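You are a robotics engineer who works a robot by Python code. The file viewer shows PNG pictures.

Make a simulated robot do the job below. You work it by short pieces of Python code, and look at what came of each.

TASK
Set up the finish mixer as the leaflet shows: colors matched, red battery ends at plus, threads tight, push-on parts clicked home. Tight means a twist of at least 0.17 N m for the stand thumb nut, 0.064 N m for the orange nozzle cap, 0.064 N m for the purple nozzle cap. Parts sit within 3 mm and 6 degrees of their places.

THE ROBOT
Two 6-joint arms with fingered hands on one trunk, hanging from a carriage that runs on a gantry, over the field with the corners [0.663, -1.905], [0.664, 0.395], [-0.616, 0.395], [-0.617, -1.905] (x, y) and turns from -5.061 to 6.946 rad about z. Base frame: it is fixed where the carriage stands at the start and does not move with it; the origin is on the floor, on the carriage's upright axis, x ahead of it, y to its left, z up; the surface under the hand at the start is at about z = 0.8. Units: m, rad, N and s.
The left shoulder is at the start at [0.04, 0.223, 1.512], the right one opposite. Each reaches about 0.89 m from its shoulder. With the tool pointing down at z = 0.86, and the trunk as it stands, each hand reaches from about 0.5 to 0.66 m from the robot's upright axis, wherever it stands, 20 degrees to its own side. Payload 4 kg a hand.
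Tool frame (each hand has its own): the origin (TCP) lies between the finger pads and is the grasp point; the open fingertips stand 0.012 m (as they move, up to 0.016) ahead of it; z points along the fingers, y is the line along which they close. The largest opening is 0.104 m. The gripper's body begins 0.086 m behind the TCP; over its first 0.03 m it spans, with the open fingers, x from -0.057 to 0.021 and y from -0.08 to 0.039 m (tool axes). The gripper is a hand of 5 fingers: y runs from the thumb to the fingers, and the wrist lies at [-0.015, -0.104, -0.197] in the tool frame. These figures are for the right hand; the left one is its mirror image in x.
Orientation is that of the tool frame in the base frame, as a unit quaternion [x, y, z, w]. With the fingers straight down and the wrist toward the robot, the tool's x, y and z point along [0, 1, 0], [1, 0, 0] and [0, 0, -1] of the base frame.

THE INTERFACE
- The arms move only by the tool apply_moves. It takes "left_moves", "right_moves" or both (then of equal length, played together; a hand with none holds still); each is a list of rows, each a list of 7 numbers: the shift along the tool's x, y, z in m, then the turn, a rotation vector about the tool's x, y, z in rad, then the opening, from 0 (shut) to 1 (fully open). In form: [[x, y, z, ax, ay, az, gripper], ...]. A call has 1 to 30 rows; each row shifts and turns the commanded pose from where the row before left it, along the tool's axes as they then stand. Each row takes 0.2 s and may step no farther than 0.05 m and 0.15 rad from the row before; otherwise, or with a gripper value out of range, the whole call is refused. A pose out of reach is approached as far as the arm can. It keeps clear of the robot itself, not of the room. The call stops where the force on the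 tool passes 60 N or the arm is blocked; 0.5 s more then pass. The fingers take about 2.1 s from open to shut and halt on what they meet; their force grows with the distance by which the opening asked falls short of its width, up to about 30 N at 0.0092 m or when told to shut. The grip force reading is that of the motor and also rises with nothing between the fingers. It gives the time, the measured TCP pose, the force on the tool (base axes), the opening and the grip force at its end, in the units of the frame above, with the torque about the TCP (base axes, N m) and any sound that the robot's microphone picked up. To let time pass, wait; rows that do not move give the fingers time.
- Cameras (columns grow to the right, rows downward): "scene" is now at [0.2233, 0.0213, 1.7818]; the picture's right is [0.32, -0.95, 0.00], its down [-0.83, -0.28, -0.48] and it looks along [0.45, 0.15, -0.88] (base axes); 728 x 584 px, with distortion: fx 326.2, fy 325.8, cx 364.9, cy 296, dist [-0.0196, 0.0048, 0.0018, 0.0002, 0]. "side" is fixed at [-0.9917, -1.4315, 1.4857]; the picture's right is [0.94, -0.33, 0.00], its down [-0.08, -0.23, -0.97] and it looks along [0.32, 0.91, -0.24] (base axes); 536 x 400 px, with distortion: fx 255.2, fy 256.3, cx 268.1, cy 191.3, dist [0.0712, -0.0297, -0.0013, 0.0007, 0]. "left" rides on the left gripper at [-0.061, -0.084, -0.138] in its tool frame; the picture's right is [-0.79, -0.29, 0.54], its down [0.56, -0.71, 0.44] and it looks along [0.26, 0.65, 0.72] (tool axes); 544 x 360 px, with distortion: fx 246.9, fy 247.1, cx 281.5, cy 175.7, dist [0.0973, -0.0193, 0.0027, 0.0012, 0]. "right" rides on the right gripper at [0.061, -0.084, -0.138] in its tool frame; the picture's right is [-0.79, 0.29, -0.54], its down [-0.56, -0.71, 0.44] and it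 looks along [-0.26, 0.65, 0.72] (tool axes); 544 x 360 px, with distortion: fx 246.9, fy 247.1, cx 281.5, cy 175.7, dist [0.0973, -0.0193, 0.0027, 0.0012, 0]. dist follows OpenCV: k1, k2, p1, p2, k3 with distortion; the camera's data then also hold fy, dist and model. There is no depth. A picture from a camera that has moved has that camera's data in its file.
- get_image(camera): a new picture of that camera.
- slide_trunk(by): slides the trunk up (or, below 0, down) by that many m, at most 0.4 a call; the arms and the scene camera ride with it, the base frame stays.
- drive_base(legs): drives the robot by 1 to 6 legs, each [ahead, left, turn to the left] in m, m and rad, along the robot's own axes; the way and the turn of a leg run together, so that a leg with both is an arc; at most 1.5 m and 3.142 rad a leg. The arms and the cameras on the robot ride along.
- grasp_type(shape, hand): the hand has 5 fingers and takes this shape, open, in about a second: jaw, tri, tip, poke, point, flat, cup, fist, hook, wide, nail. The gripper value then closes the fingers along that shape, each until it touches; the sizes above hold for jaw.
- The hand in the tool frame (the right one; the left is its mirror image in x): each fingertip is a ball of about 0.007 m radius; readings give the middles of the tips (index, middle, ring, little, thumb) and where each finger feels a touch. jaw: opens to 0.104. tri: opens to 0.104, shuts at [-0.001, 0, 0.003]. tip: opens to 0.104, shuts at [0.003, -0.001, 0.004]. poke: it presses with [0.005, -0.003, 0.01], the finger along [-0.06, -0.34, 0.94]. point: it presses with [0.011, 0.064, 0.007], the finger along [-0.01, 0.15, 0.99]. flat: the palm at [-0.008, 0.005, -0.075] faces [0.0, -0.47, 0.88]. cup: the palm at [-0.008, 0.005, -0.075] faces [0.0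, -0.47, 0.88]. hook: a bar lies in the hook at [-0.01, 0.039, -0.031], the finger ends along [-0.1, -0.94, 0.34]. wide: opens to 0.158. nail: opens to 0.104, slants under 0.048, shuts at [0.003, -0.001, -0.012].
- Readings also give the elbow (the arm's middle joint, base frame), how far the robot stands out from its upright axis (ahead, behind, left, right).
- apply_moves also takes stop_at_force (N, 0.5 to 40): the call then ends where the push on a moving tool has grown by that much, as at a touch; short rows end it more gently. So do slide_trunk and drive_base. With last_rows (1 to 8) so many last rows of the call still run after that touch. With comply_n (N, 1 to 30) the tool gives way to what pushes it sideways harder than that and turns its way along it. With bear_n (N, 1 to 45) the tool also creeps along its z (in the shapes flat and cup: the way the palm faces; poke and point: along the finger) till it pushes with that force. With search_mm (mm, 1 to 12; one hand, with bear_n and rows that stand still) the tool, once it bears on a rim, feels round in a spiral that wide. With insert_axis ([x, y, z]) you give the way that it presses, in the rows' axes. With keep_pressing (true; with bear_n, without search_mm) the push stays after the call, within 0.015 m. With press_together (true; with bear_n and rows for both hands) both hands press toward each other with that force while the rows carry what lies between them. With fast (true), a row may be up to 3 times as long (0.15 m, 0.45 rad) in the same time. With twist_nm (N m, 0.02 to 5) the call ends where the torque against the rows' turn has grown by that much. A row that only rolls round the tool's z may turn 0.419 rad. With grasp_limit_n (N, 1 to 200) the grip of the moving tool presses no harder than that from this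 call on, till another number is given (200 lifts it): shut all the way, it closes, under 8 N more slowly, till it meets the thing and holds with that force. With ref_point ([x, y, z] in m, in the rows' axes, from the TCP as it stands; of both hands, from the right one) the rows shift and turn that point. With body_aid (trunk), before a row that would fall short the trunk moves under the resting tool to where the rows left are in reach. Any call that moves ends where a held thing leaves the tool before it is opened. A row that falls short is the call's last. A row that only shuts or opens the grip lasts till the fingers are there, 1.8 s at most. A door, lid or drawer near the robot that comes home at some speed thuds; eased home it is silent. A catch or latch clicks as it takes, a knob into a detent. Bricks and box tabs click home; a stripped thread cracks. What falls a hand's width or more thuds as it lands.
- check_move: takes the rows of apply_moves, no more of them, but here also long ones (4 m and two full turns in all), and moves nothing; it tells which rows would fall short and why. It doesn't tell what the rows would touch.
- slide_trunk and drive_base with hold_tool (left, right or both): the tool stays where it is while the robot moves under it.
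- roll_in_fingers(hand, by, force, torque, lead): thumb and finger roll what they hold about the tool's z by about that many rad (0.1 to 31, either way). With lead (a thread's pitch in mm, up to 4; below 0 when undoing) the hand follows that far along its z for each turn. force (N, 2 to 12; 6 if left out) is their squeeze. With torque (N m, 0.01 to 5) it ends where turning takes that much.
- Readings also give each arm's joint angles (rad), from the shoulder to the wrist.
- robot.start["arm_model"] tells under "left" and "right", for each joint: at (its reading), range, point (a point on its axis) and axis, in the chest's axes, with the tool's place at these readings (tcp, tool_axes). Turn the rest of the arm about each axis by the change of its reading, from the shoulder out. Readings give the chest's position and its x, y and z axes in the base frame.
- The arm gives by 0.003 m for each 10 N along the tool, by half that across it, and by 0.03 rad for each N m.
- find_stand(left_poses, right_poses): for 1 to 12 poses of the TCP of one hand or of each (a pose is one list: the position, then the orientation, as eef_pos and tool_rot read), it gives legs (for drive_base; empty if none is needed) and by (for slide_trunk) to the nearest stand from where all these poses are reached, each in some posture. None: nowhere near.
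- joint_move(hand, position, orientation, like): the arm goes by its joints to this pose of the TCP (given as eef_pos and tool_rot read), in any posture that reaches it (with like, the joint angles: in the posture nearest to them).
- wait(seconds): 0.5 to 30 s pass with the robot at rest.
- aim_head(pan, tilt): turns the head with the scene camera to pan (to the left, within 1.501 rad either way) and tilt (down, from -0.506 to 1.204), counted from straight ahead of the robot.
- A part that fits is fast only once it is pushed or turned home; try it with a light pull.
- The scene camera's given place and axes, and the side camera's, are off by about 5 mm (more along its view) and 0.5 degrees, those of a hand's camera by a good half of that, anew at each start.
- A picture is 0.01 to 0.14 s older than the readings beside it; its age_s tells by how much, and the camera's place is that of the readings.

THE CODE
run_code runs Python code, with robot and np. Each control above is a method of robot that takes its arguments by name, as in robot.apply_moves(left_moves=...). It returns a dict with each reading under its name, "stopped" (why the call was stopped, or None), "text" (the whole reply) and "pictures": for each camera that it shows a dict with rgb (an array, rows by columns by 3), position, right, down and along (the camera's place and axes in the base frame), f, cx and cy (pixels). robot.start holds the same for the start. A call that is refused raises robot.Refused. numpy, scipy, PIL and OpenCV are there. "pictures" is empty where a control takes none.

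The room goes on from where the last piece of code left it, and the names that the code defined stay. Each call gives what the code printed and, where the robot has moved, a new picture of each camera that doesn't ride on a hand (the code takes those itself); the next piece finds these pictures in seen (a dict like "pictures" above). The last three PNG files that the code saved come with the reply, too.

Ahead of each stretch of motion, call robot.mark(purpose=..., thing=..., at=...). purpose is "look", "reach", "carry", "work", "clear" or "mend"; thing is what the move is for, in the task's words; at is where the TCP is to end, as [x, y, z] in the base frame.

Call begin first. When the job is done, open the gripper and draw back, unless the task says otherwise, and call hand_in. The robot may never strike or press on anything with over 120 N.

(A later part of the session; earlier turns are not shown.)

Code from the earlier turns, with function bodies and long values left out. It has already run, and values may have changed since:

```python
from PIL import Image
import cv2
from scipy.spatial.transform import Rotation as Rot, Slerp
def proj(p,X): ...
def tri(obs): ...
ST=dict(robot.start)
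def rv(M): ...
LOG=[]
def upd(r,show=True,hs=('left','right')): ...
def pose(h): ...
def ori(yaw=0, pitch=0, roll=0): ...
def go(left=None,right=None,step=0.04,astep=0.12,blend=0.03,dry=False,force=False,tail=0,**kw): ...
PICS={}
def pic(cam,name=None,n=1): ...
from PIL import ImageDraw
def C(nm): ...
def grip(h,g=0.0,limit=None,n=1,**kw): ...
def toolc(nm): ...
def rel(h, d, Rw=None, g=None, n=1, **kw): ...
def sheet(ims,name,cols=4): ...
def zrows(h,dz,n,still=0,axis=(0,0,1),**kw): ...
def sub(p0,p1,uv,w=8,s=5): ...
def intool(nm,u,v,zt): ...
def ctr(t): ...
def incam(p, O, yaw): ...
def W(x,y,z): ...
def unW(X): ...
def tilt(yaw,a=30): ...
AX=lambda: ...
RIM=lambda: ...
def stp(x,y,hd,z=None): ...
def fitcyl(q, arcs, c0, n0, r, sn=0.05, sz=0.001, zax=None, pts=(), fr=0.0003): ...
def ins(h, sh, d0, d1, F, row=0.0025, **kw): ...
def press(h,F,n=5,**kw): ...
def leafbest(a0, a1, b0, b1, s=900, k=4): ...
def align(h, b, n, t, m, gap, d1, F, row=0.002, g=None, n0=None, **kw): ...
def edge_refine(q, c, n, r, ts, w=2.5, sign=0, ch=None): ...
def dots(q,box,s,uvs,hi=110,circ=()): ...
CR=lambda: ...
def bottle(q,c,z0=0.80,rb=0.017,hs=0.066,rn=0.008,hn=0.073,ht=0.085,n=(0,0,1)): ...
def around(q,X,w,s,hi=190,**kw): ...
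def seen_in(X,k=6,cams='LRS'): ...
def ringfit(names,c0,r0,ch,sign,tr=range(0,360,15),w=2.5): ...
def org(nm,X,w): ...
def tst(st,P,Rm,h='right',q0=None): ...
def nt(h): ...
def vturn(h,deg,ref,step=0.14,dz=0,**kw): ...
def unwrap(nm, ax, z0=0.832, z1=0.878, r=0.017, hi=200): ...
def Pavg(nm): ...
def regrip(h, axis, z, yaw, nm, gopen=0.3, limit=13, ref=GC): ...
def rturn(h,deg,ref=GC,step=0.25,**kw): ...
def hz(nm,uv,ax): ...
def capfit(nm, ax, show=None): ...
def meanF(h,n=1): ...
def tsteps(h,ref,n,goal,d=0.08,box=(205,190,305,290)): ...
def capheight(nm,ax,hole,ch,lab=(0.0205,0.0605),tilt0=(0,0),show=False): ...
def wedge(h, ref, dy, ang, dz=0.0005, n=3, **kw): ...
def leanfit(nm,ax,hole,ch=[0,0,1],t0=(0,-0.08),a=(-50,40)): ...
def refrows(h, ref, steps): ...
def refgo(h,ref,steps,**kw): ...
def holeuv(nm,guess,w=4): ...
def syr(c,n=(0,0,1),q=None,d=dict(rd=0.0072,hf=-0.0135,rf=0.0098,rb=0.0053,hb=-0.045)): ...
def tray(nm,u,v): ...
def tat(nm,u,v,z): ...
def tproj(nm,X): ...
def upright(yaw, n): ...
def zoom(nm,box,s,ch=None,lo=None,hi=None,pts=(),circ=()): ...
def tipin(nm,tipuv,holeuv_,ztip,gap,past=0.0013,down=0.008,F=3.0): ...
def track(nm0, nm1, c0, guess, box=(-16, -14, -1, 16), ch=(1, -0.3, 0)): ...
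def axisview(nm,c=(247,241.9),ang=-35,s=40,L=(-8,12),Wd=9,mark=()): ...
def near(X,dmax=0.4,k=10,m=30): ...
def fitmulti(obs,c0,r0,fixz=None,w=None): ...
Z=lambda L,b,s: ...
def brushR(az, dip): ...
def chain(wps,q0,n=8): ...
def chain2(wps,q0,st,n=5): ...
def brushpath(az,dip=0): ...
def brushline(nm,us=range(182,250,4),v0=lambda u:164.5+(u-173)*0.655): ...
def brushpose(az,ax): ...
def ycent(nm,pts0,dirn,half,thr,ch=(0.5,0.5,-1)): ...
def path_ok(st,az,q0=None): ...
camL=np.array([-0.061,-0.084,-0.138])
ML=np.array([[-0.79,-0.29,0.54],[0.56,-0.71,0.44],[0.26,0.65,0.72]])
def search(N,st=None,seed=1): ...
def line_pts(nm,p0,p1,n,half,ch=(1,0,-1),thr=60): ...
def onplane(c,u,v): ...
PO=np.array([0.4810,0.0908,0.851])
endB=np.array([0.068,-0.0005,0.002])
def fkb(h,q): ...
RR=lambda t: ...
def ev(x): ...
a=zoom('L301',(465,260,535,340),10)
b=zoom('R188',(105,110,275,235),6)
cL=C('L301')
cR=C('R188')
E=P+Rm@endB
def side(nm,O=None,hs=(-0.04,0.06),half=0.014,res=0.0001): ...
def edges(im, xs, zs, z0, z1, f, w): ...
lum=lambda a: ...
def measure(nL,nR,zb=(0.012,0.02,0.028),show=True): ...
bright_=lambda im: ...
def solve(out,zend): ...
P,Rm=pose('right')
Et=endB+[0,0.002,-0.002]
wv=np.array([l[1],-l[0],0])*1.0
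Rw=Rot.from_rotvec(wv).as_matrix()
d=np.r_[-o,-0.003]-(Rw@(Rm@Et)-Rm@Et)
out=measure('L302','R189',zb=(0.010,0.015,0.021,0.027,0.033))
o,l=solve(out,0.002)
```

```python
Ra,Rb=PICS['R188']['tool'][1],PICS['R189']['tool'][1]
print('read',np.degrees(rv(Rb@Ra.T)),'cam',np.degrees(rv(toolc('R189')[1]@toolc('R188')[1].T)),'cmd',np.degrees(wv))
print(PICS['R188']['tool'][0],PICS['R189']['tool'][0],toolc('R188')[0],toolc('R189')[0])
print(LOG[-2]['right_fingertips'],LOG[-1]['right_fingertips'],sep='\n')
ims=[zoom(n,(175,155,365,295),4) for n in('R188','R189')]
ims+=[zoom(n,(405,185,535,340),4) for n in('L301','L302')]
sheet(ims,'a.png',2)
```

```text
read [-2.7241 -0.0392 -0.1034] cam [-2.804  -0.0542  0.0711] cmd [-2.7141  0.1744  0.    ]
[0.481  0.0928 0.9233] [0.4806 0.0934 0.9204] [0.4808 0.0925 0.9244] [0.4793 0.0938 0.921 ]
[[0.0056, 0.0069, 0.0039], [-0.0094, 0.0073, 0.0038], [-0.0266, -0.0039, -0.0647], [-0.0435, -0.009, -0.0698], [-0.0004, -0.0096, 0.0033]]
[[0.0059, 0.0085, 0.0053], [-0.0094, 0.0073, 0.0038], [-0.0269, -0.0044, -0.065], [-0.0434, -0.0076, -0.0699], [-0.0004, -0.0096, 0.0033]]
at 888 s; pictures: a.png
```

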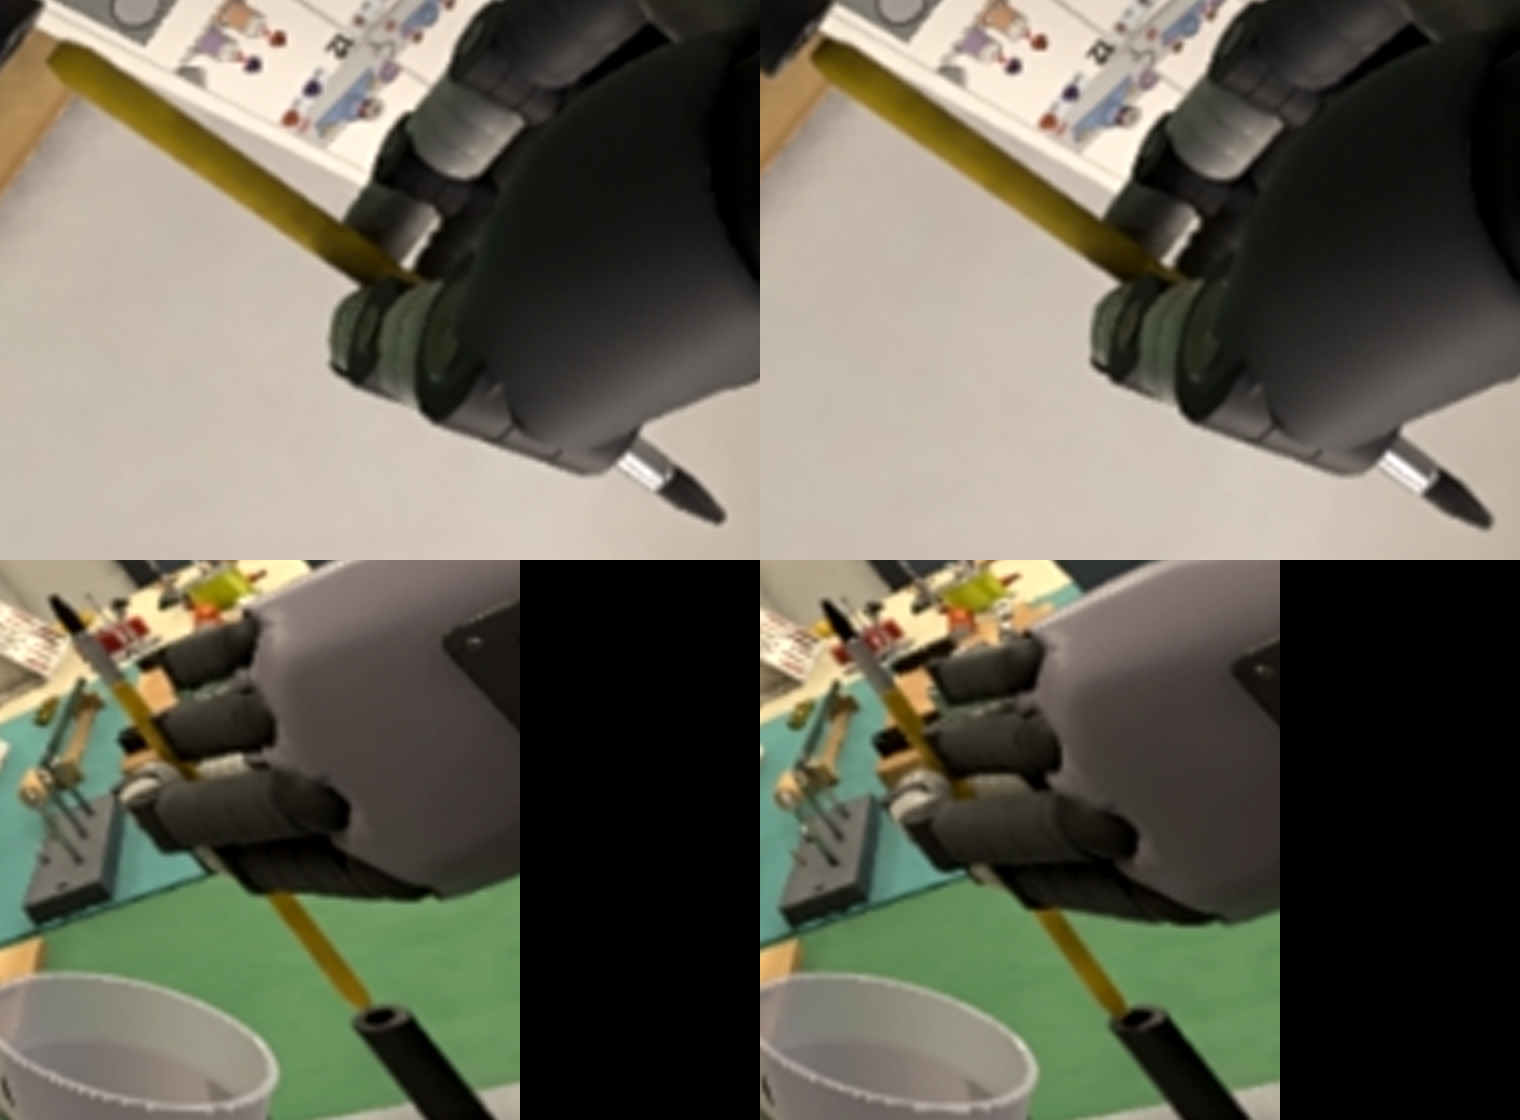

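```python
def fix(o,l,dz,n=1,k=1.0):
    P,Rm=pose('right');wv=np.array([l[1],-l[0],0])*k;Rw=Rot.from_rotvec(wv).as_matrix()
    e=np.array([0,0,-0.068]);d=np.r_[-o,dz]-(Rw@e-e);print('d',d,'turn',np.degrees(wv))
    robot.mark(purpose='mend',thing='brush',at=[float(x) for x in P+d]);return rel('right',d,Rw,n=n)
fix(o,l,-0.0005)
print(ST['right_fingertips'])
pic('right','R190',6);pic('left','L303',8)
out=measure('L303','R190',zb=(0.010,0.015,0.020,0.025,0.029));o,l=solve(out,0.0015)
def tipuv(nm):
    a=lum(PICS[nm]['rgb'].astype(float))[262:295,335:365];w=np.clip(110-a,0,None);w[:,:6]=0;yy,xx=np.mgrid[262:295,335:365]
    w=w*((xx-340)*0.8+(yy-272)*0.6>4);return np.round([(w*xx).sum()/w.sum(),(w*yy).sum()/w.sum()],2)
print([tipuv(n) for n in('R188','R189','R190')])
```

```text
d [-0.0004  0.0001 -0.0005] turn [0.2009 1.9573 0.    ]
t 888.5 stopped: None | right joints allow a turn about the tool's z of: [1.571, -0.349]
  right P [0.479  0.0942 0.9198] rot [-86.  -33.8  38.3] F [1.3, 0.4, 1.0] T [-0.02, 0.0, -0.02] gap 0.0024 grip 6.5
    right_touch: [[0.0063, 0.0031, 0.0018], [-0.01, 0.0016, 0.0017], -, -, [0.0003, -0.0037, 0.0016]]
[[0.0059, 0.0085, 0.0053], [-0.0094, 0.0073, 0.0038], [-0.0269, -0.0044, -0.065], [-0.0434, -0.0076, -0.0699], [-0.0004, -0.0096, 0.0033]]
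L303 r [-0.9887 -0.1496  0.    ] 
 post [[-0.008, 0.864, 13.675], [-0.014, 0.874, 13.612], [-0.02, 0.886, 13.565], [-0.026, 0.851, 13.527]] 
 brush [[0.01, 0.107, 6.331], [0.015, 0.157, 6.264], [0.02, 0.178, 6.32], [0.025, 0.266, 6.328], [0.029, 0.253, 6.274]]
R190 r [-0.2224 -0.975   0.    ] 
 post [[-0.008, -2.172, 14.805], [-0.014, -2.166, 14.84], [-0.02, -2.192, 14.773], [-0.026, -2.211, 14.751]] 
 brush [[0.01, -3.1, 6.793], [0.015, -3.096, 6.79], [0.02, -3.118, 6.91], [0.025, -3.156, 6.996], [0.029, -3.159, 6.943]]
offset mm [0.7275 0.7448] lean deg [-0.5395  0.3432]
[array([347.97, 279.27]), array([349.15, 279.86]), array([349.14, 279.85])]
at 889 s; pictures: scene, side, a.png
```

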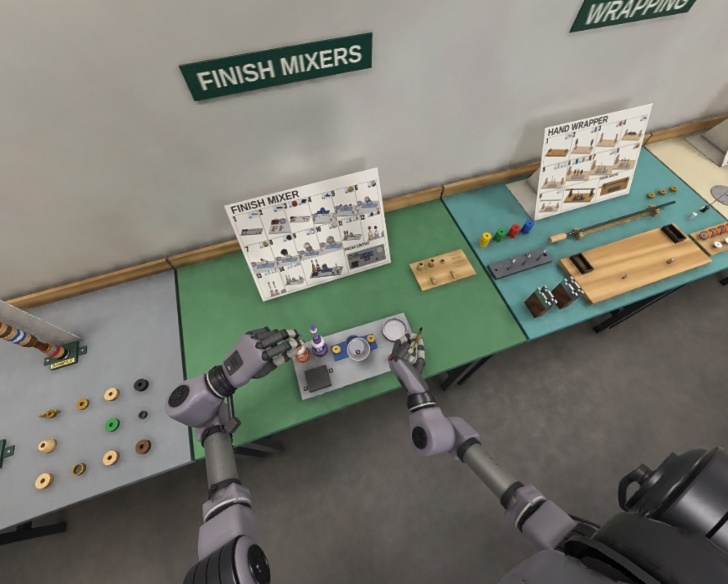

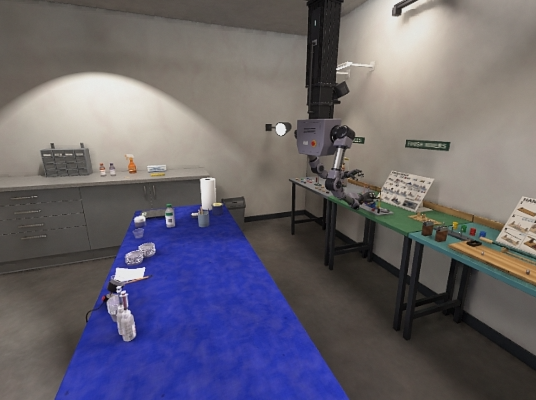

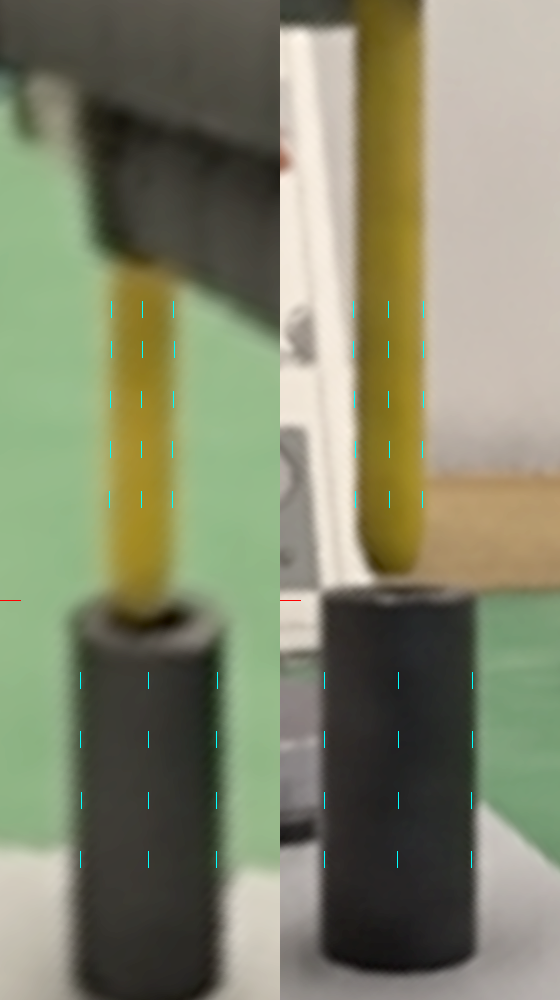

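```python
P,Rm=pose('right');dn=Rm.T@np.array([0,0,-1.]);sh=Rm.T@np.r_[-o,0]
robot.mark(purpose='mend',thing='brush',at=[float(x) for x in P+np.r_[-o,-0.008]])
rows=[[*map(float,sh+dn*0.0005),0,0,0,0.0]]+[[*map(float,dn*0.0015),0,0,0,0.0]]*5
upd(robot.apply_moves(right_moves=rows,stop_at_force=2.5),hs=('right',))
pic('right','R191',6);pic('left','L304',8)
out=measure('L304','R191',zb=(0.005,0.009,0.013,0.017,0.021));o,l=solve(out,0.0);print(tipuv('R191'))
```

```text
t 890.1 stopped: None | right joints allow a turn about the tool's z of: [1.571, -0.349]
  right P [0.4788 0.0937 0.9113] rot [-86.1 -33.8  38.4] F [0.6, 0.1, -0.2] T [0.0, 0.0, 0.03] gap 0.0024 grip 5.7
    right_touch: [[0.0064, 0.0025, 0.0021], [-0.0095, 0.0023, 0.0011], -, -, [0.0008, -0.004, 0.0016]]
L304 r [-0.9888 -0.1494  0.    ] 
 post [[-0.008, 0.811, 13.702], [-0.014, 0.826, 13.63], [-0.02, 0.826, 13.528], [-0.026, 0.771, 13.558]] 
 brush [[0.005, 1.272, 6.367], [0.009, 1.192, 6.397], [0.013, 1.202, 6.255], [0.017, 1.29, 6.351], [0.021, 1.423, 6.198]]
R191 r [-0.2146 -0.9767  0.    ] 
 post [[-0.008, -1.686, 14.633], [-0.014, -1.699, 14.693], [-0.02, -1.7, 14.724], [-0.026, -1.744, 14.683]] 
 brush [[0.005, -1.528, 6.785], [0.009, -1.57, 6.915], [0.013, -1.595, 6.995], [0.017, -1.625, 7.013], [0.021, -1.548, 6.832]]
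offset mm [-0.3176 -0.0838] lean deg [-0.6237  0.2755]
[349.16 279.88]
at 890 s; pictures: scene, side, a.png
```

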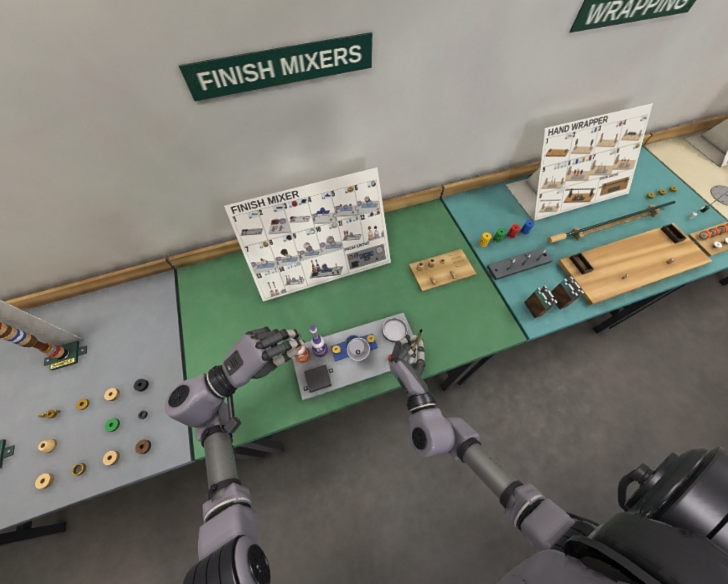

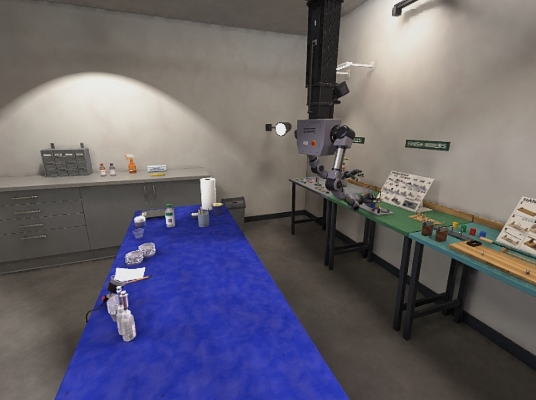

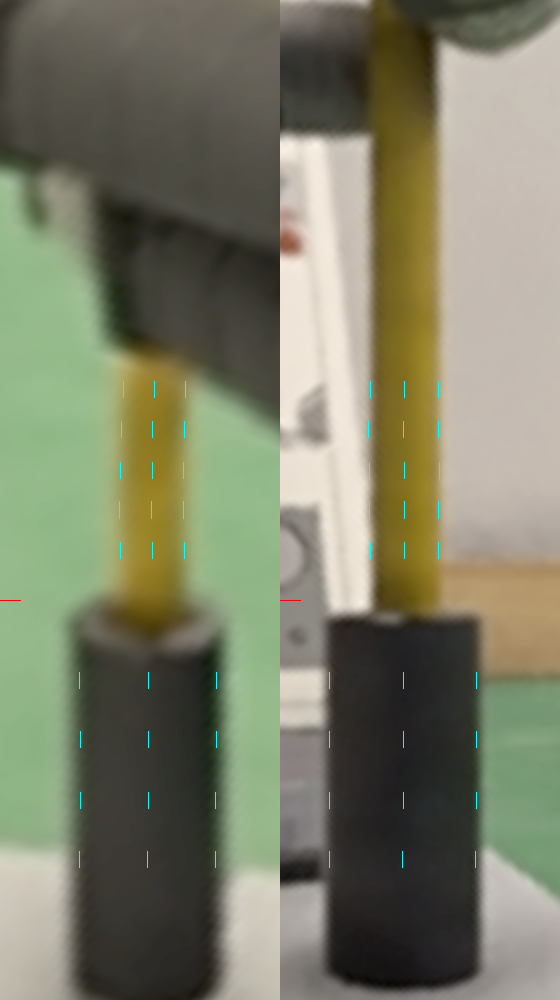

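```python
P,Rm=pose('right');dn=Rm.T@np.array([0.015,-0.003,-1.])
rows=[[*map(float,dn*s),0,0,0,0.0] for s in [0.004]*6+[0.002]*5]
print(robot.check_move(right_moves=rows)['text'].split('\n')[0])
robot.mark(purpose='carry',thing='brush',at=[float(x) for x in P+[0,0,-0.03]])
upd(robot.apply_moves(right_moves=rows,stop_at_force=3),hs=('right',))
pic('right','R192',4);pic('left','L305',6);print(tipuv('R192'),toolc('R192')[0],toolc('R191')[0])
sheet([Image.fromarray(PICS['R192']['rgb']).resize((816,540)),zoom('L305',(420,210,535,340),5)],'a.png',2)
```

```text
every row is in reach
t 892.8 stopped: stopped in row 11 (right hand): the force on the tool changed by as much as was asked; the commanded pose now lies on the row's line, as far along as the tool got | right joints allow a turn about the tool's z of: [1.047, -0.524] | stopped in row 11 (right hand): the force on the tool changed by as much as was asked; the commanded pose now lies on the row's line, as far along as the tool got
  right P [0.4805 0.0923 0.8816] rot [-86.1 -33.8  38.4] F [-0.6, -0.7, 2.1] T [0.01, 0.02, 0.02] gap 0.0024 grip 5.8
    right_touch: [[0.0059, 0.0028, 0.0014], [-0.0097, 0.0028, 0.0024], -, -, [-0.0013, -0.0041, 0.0016]]
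[350.06 278.64] [0.4795 0.0928 0.8811] [0.4796 0.0937 0.9112]
at 893 s; pictures: scene, side, a.png
```

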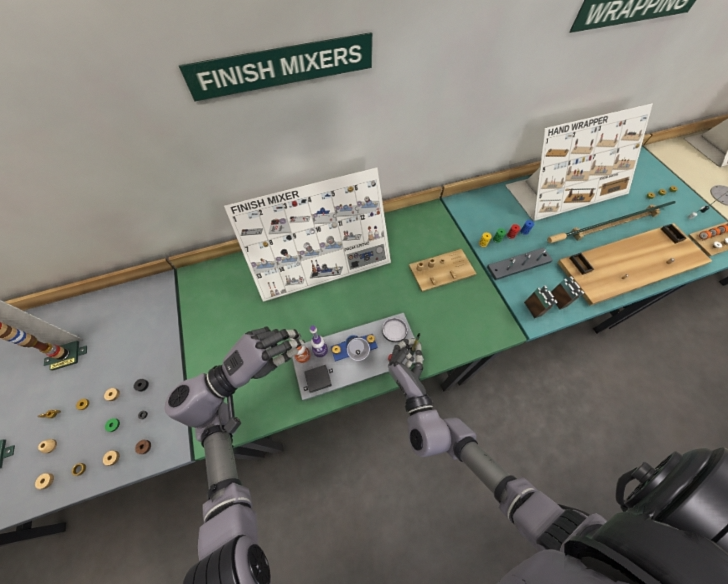

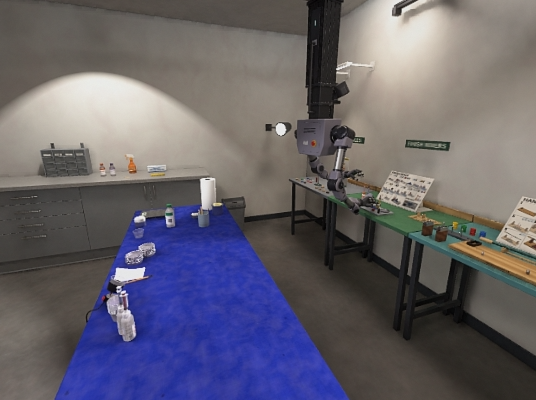

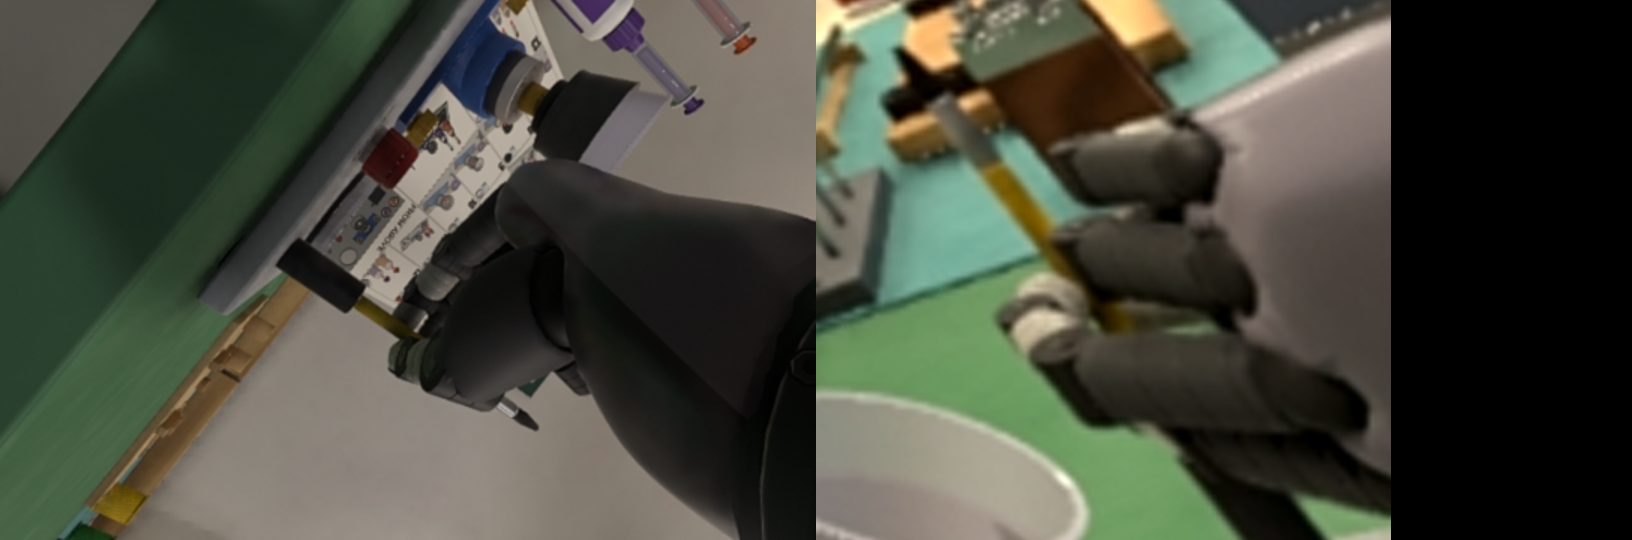

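```python
P,Rm=pose('right');dn=Rm.T@np.array([0,0,-1.])
robot.mark(purpose='work',thing='brush',at=[float(x) for x in P])
zrows('right',0.003,3,axis=dn,stop_at_force=6)
pic('right','R193',4);print(tipuv('R193'),toolc('R193')[0])
P,Rm=pose('right');PLn,RLn=pose('left')
wpR=[(P+[0,0,0.001],Rm,0.12),(P-0.022*Rm[:,2]+[0,0,0.008],Rm,0.25),(P+[-0.06,0.012,0.04],Rm,0.3),(P+[-0.125,-0.005,0.085],Rm,0.35)]
for T,R in[((0.33,0.50,1.0),ori(-40,25,0)),((0.34,0.47,1.02),ori(-30,30,-10)),((0.34,0.47,1.02),ori(-10,25,-20))]:
    T=np.array(T);wpL=[(PLn+[-0.07,0.03,0.01],RLn,0.25),(T,R,0.25)]
    print(go(left=wpL,right=wpR,blend=0.015,dry=True))
    Cc=T+R@camL
    print([np.round([281+247*w[0]/w[2],176+247*w[1]/w[2]]).tolist() for w in [ML@R.T@(np.array(X)-Cc) for X in([0.481,0.091,0.96],[0.481,0.091,0.82],[0.574,0.378,0.97],[0.574,0.378,0.82],[0.507,0.236,0.9])]])
```

```text
t 893.8 stopped: None | right joints allow a turn about the tool's z of: [1.047, -0.524]
  right P [0.4798 0.0929 0.8806] rot [-86.1 -34.   38.2] F [-0.8, -0.7, 4.8] T [0.0, 0.0, 0.02] gap 0.0024 grip 5.8
    right_touch: [[0.0063, 0.0038, 0.0018], [-0.0104, 0.0016, 0.0024], -, -, [-0.001, -0.0034, 0.0021]]
[351.18 279.14] [0.4786 0.094  0.8819]
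left 11 rows {'err': 0.0, 'marg': 0.31, 'sing': np.float64(0.93), 'dq': np.float64(0.18), 'q': array([-0.37,  0.35,  0.  ,  1.97, -1.88,  0.93,  1.99])}
right 11 rows {'err': 0.0002, 'marg': 0.34, 'sing': np.float64(0.68), 'dq': np.float64(0.08), 'q': array([-0.79,  0.  ,  0.  ,  1.74, -2.52, -0.69,  1.03])}
True
[[378.0, 54.0], [409.0, 113.0], [259.0, 159.0], [308.0, 214.0], [347.0, 131.0]]
left 10 rows {'err': 0.0001, 'marg': 0.31, 'sing': np.float64(0.91), 'dq': np.float64(0.19), 'q': array([-0.38,  0.25,  0.  ,  1.99, -1.87,  0.91,  2.1 ])}
right 10 rows {'err': 0.0002, 'marg': 0.34, 'sing': np.float64(0.68), 'dq': np.float64(0.09), 'q': array([-0.79,  0.  ,  0.  ,  1.74, -2.52, -0.69,  1.03])}
True
[[413.0, 95.0], [434.0, 159.0], [270.0, 180.0], [309.0, 243.0], [365.0, 168.0]]
left 12 rows {'err': 0.0001, 'marg': 0.31, 'sing': np.float64(0.78), 'dq': np.float64(0.19), 'q': array([-0.45,  0.22,  0.  ,  2.08, -2.08,  0.78,  2.5 ])}
right 12 rows {'err': 0.0001, 'marg': 0.34, 'sing': np.float64(0.68), 'dq': np.float64(0.07), 'q': array([-0.79,  0.  ,  0.  ,  1.74, -2.52, -0.69,  1.03])}
True
[[483.0, 96.0], [482.0, 173.0], [296.0, 154.0], [320.0, 223.0], [400.0, 165.0]]
at 894 s; pictures: scene, side
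```

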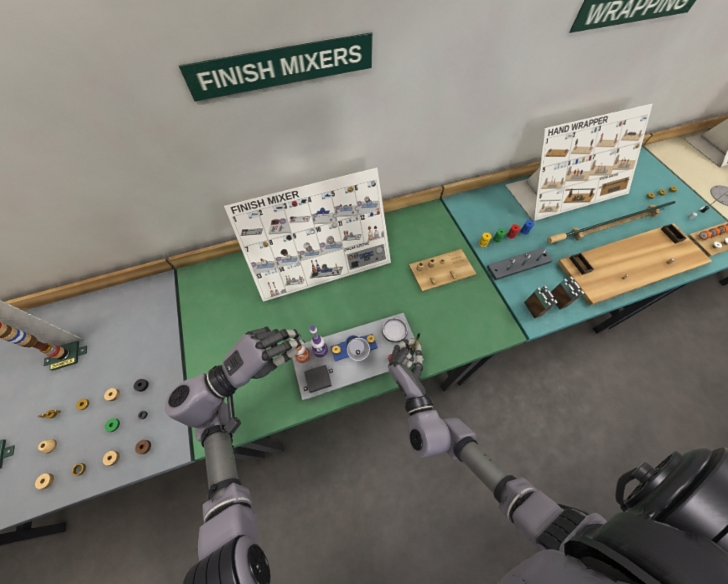

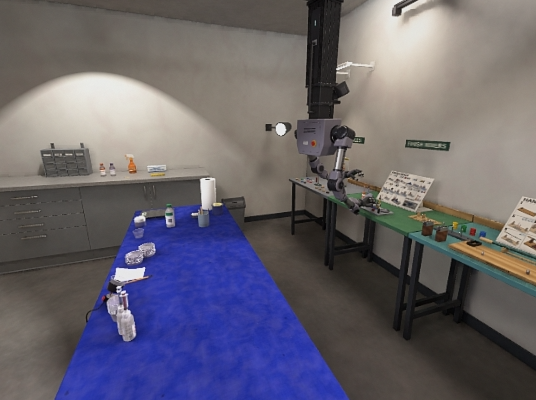

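```python
cands=[]
for y in (0.46,0.48,0.50,0.52):
  for yaw in(-20,-10,0):
    for p in (25,35,45):
      for ro in(-20,-10,0):
        T=np.array([0.34,y,1.02]);R=ori(yaw,p,ro);Cc=T+R@camL
        uv=np.array([[281+247*w[0]/w[2],176+247*w[1]/w[2]] for w in [ML@R.T@(np.array(X)-Cc) for X in([0.481,0.091,0.96],[0.481,0.091,0.82],[0.574,0.378,0.97],[0.574,0.378,0.82])]])
        if uv[:,0].min()>322 and uv[:,0].max()<515 and uv[:,1].min()>25 and uv[:,1].max()<325: cands.append((np.linalg.norm(rv(R@RLn.T)),y,yaw,p,ro))
cands.sort();print(cands[:3]);_,y,yaw,p,ro=cands[0]
wpL=[(PLn+[-0.07,0.03,0.01],RLn,0.25),(np.array([0.34,y,1.02]),ori(yaw,p,ro),0.25)]
wpR=[(P-0.022*Rm[:,2]+[0,0,0.008],Rm,0.25),(P+[-0.06,0.012,0.04],Rm,0.3),(P+[-0.125,-0.005,0.085],Rm,0.35)]
if go(left=wpL,right=wpR,blend=0.015,dry=True):
    robot.mark(purpose='clear',thing='brush',at=[float(x) for x in wpR[-1][0]])
    grip('right',0.22)
    go(left=wpL,right=wpR,blend=0.015)
    pic('right','R194',4);pic('left','L306',4);pic('scene','S42',6)
    Image.fromarray(PICS['L306']['rgb']).resize((1360,900),Image.BICUBIC).save('a.png')
    Image.fromarray(PICS['R194']['rgb']).resize((1360,900),Image.BICUBIC).save('b.png')
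    zoom('S42',(275,295,445,410),7).save('c.png')
```

```text
[]
Traceback (most recent call last):
  File "code340", line 9, in <module>
    cands.sort();print(cands[:3]);_,y,yaw,p,ro=cands[0]
                                               ~~~~~^^^
IndexError: list index out of range
at 894 s; pictures: none, as the robot has not moved
```

```python
cands=[]
for x in (0.28,0.31,0.34):
 for y in (0.42,0.45,0.48,0.51):
  for yaw in(-20,-10,0,10):
    for p in (20,30,40,50):
      for ro in(-20,-10,0):
        T=np.array([x,y,1.01]);R=ori(yaw,p,ro);Cc=T+R@camL
        uv=np.array([[281+247*w[0]/w[2],176+247*w[1]/w[2]] for w in [ML@R.T@(np.array(X)-Cc) for X in([0.481,0.091,0.96],[0.481,0.091,0.82],[0.574,0.378,0.97],[0.574,0.378,0.82])]])
        if uv[:,0].min()>305 and uv[:,0].max()<515 and uv[:,1].min()>25 and uv[:,1].max()<325: cands.append((np.linalg.norm(rv(R@RLn.T))+3*(0.34-x),x,y,yaw,p,ro))
cands.sort();print(len(cands),cands[:3])
wpR=[(P-0.022*Rm[:,2]+[0,0,0.008],Rm,0.25),(P+[-0.06,0.012,0.04],Rm,0.3),(P+[-0.125,-0.005,0.085],Rm,0.35)]
for _,x,y,yaw,p,ro in cands[:6]:
    wpL=[(PLn+[-0.07,0.03,0.01],RLn,0.25),(np.array([x,y,1.01]),ori(yaw,p,ro),0.25)]
    if go(left=wpL,right=wpR,blend=0.015,dry=True):
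        robot.mark(purpose='clear',thing='brush',at=[float(x) for x in wpR[-1][0]])
        grip('right',0.22)
        go(left=wpL,right=wpR,blend=0.015)
        pic('right','R194',4);pic('left','L306',4);pic('scene','S42',6)
        Image.fromarray(PICS['L306']['rgb']).resize((1360,900),Image.BICUBIC).save('a.png')
        Image.fromarray(PICS['R194']['rgb']).resize((1360,900),Image.BICUBIC).save('b.png')
        zoom('S42',(275,295,445,410),7).save('c.png')
        break
```

```text
23 [(np.float64(0.7223263380413566), 0.34, 0.51, -20, 50, -20), (np.float64(0.8123263380413567), 0.31, 0.51, -20, 50, -20), (np.float64(0.912921373170781), 0.34, 0.48, -20, 40, -10)]
left 9 rows {'err': 0.0001, 'marg': 0.31, 'sing': np.float64(0.88), 'dq': np.float64(0.18), 'q': array([-0.43,  0.22,  0.  ,  1.71, -1.14,  0.88,  1.43])}
right 9 rows {'err': 0.0002, 'marg': 0.34, 'sing': np.float64(0.68), 'dq': np.float64(0.1), 'q': array([-0.79,  0.  ,  0.  ,  1.74, -2.52, -0.69,  1.03])}
t 896.3 stopped: None | right joints allow a turn about the tool's z of: [1.047, -0.524]
  right P [0.4801 0.0929 0.881 ] rot [-86.  -33.9  38.4] F [-0.1, 0.4, 0.7] T [0.02, -0.03, 0.01] gap 0.0228 grip 0.1
    right_mean force: [-0.02, -0.07, 0.51]
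   tips [[0.007, 0.0196, 0.0048], [-0.01, 0.0196, 0.0038]] [0.0, -0.0185, 0.0034]
t 898.6 stopped: None | left joints allow a turn about the tool's z of: [3.84, -0.873] | right joints allow a turn about the tool's z of: [2.094, -0.524]
  left P [0.341  0.5114 1.0105] rot [-27.2 -45.9 -27.2] F [-0.2, 0.4, 0.1] T [-0.02, 0.0, -0.03] gap 0.0268 grip 0.1
  right P [0.353  0.0906 0.9643] rot [-86.  -33.9  38.4] F [-0.4, -0.8, -0.1] T [-0.02, 0.02, 0.03] gap 0.0345 grip 0.0
at 899 s; pictures: scene, side, a.png, b.png, c.png
```

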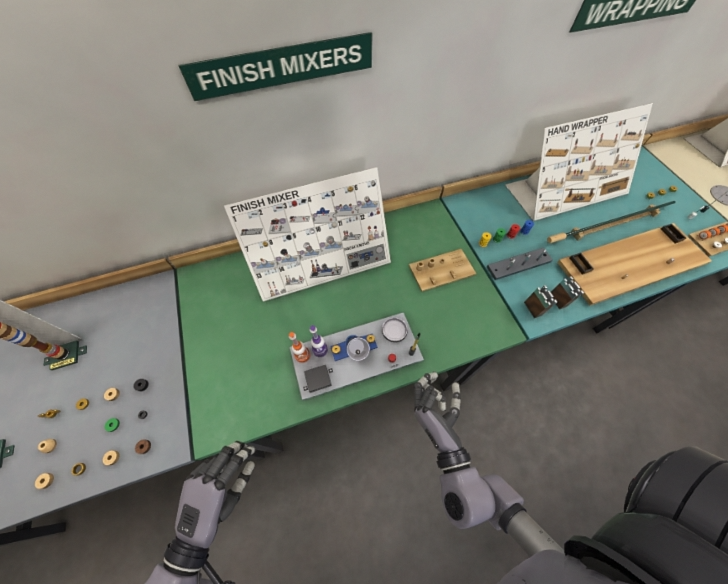

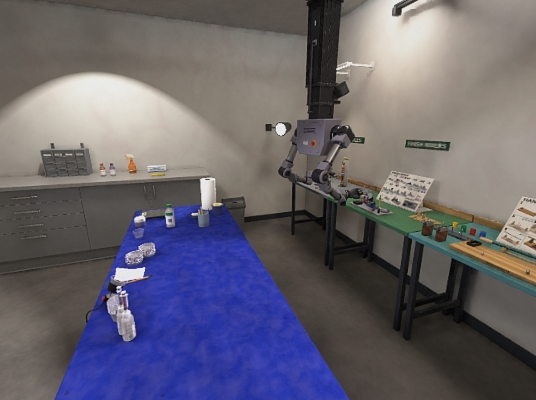

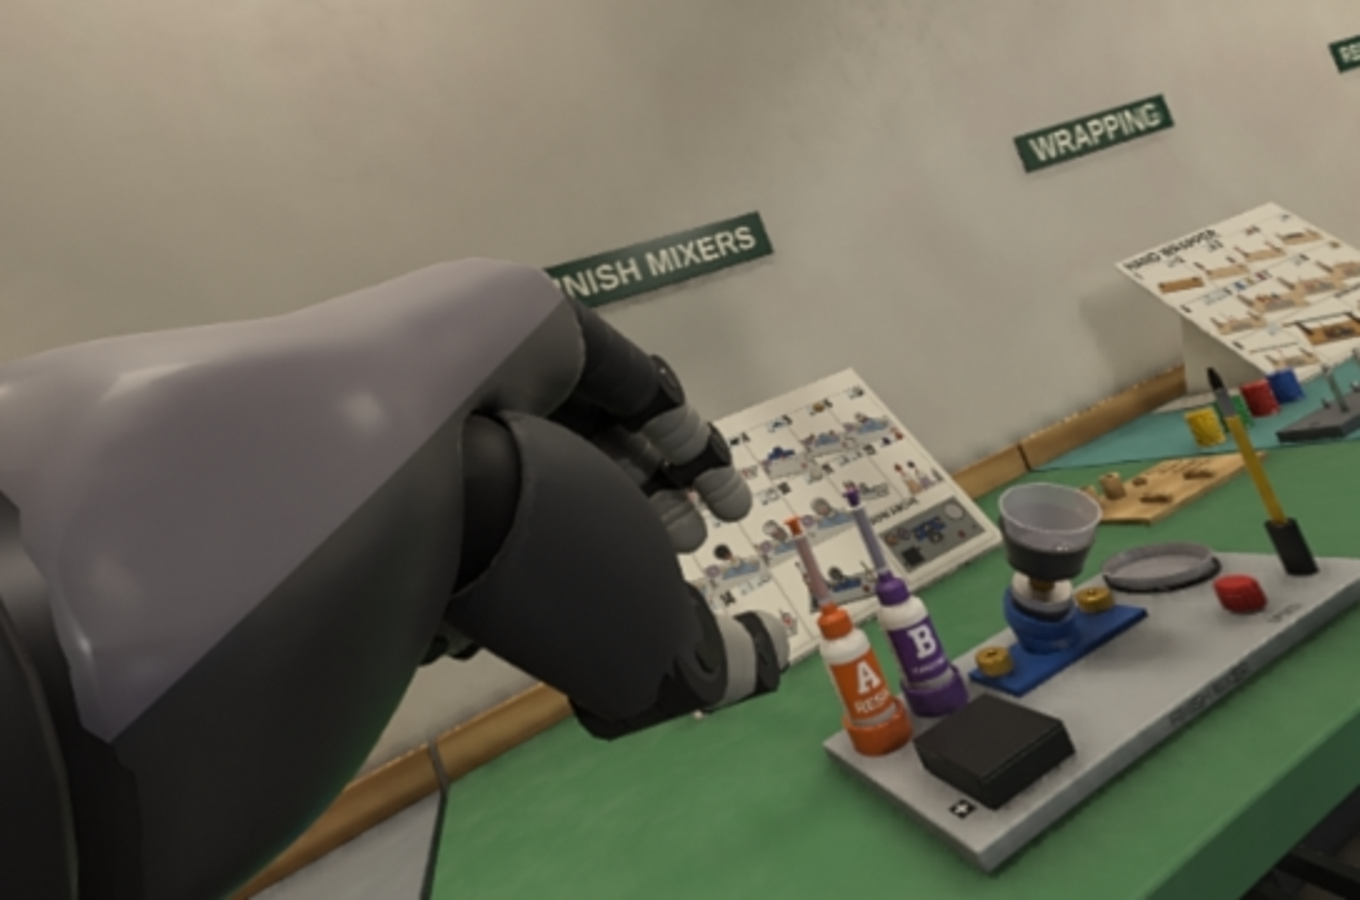

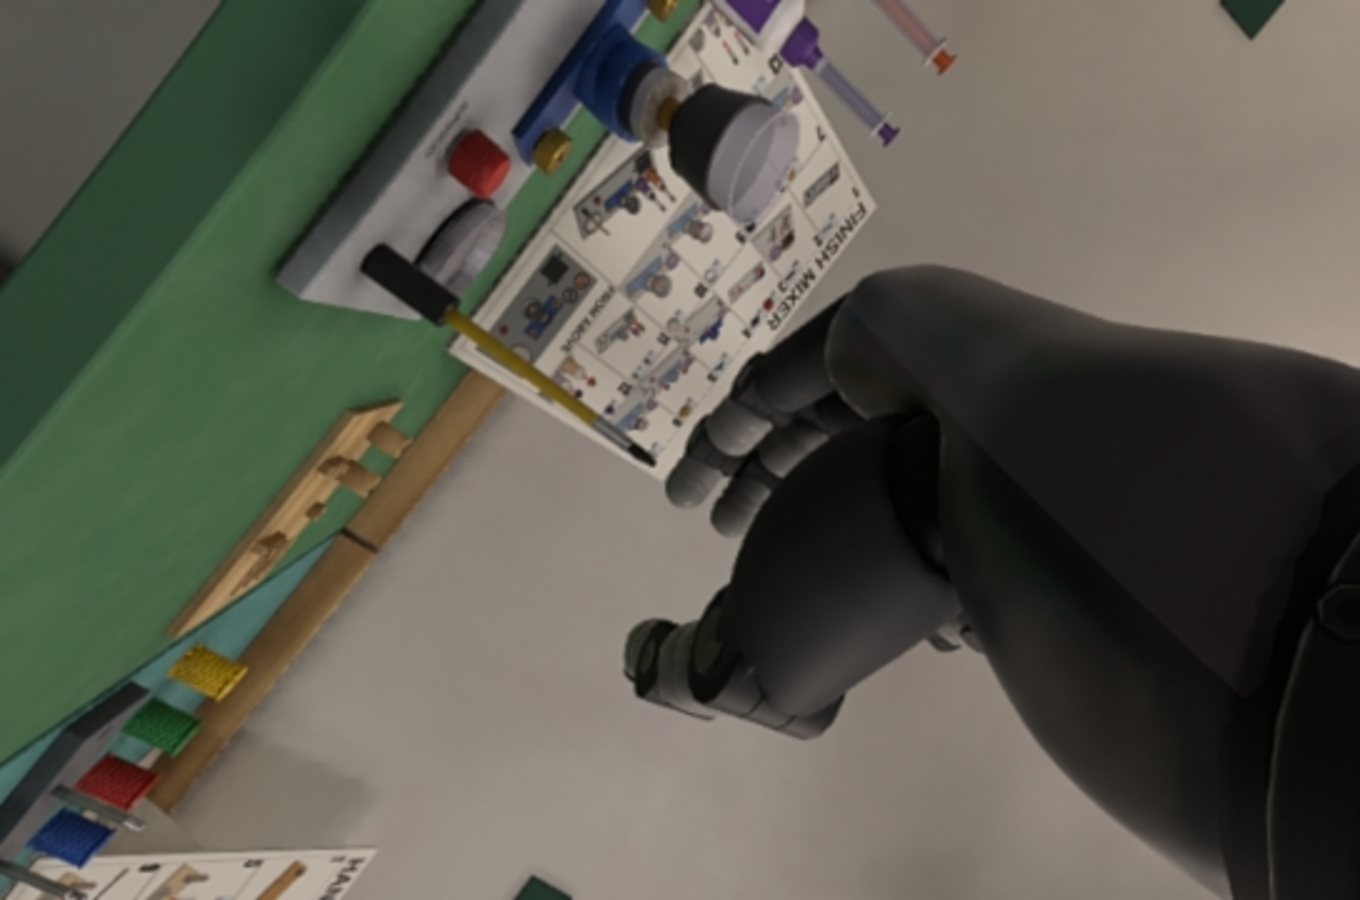

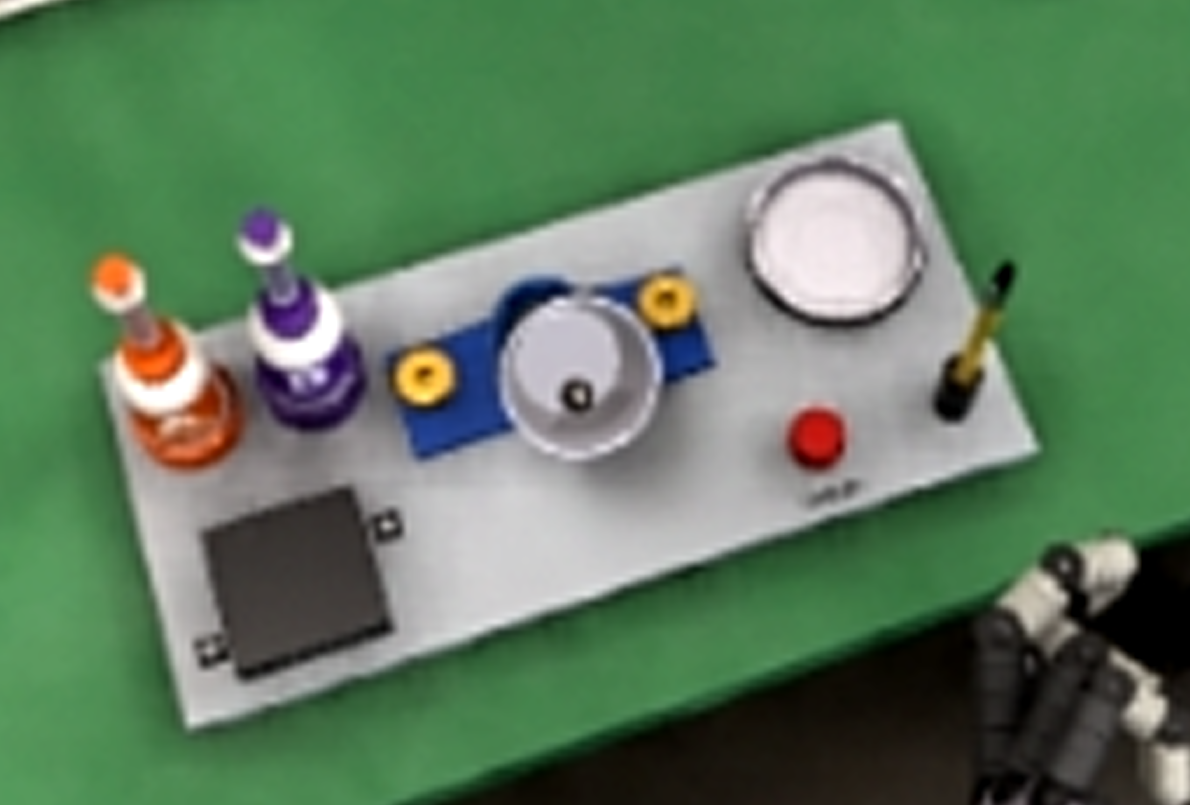

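```python
cL,cR,cS=C('L306'),C('R194'),C('S42')
tip,e=tri([(cL,1211/2.5,369/2.5),(cR,656/2.5,463/2.5),(cS,275+1009/7,295+260/7)])
top,e2=tri([(cL,1281/2.5,523/2.5),(cR,449/2.5,312/2.5),(cS,275+965/7,295+372/7)])
d=tip-top;print('brush tip',tip,e,'post top',top,e2,'lean',np.degrees(np.arctan2(np.hypot(*d[:2]),d[2])),'length from plate',tip[2]-0.8145)
for n,l,r,s,b in[('purple',(851,491),(891,133),(261,228),(0.5735,0.3285)),('orange',(792,522),(948,62),(113,274),(0.5737,0.3784))]:
    X,e=tri([(cL,l[0]/2.5,l[1]/2.5),(cR,r[0]/2.5,r[1]/2.5),(cS,275+s[0]/7,295+s[1]/7)]);print(n,X,e,'lean',np.degrees(np.arctan2(np.hypot(*(X[:2]-b)),X[2]-0.8145)))
zoom('S42',(400,240,485,300),10).save('b.png')
a=Image.fromarray(PICS['R194']['rgb']).crop((170,0,360,200)).resize((1140,1200),Image.BICUBIC).rotate(125,expand=True,resample=Image.BICUBIC);a=Image.fromarray(bright_(np.array(a)));a.save('a.png')
```

```text
brush tip [0.4798 0.0912 0.9636] [0.001, 0.001, 0.001] post top [0.4795 0.0912 0.8514] [0.0004, 0.0006, 0.0006] lean 0.15610294115640422 length from plate 0.149118696460679
purple [0.5719 0.3275 0.9723] [0.0014, 0.0015, 0.0002] lean 0.6953888902544173
orange [0.5724 0.379  0.9719] [0.0004, 0.0004, 0.0005] lean 0.5284896303982618
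at 899 s; pictures: b.png, a.png
```

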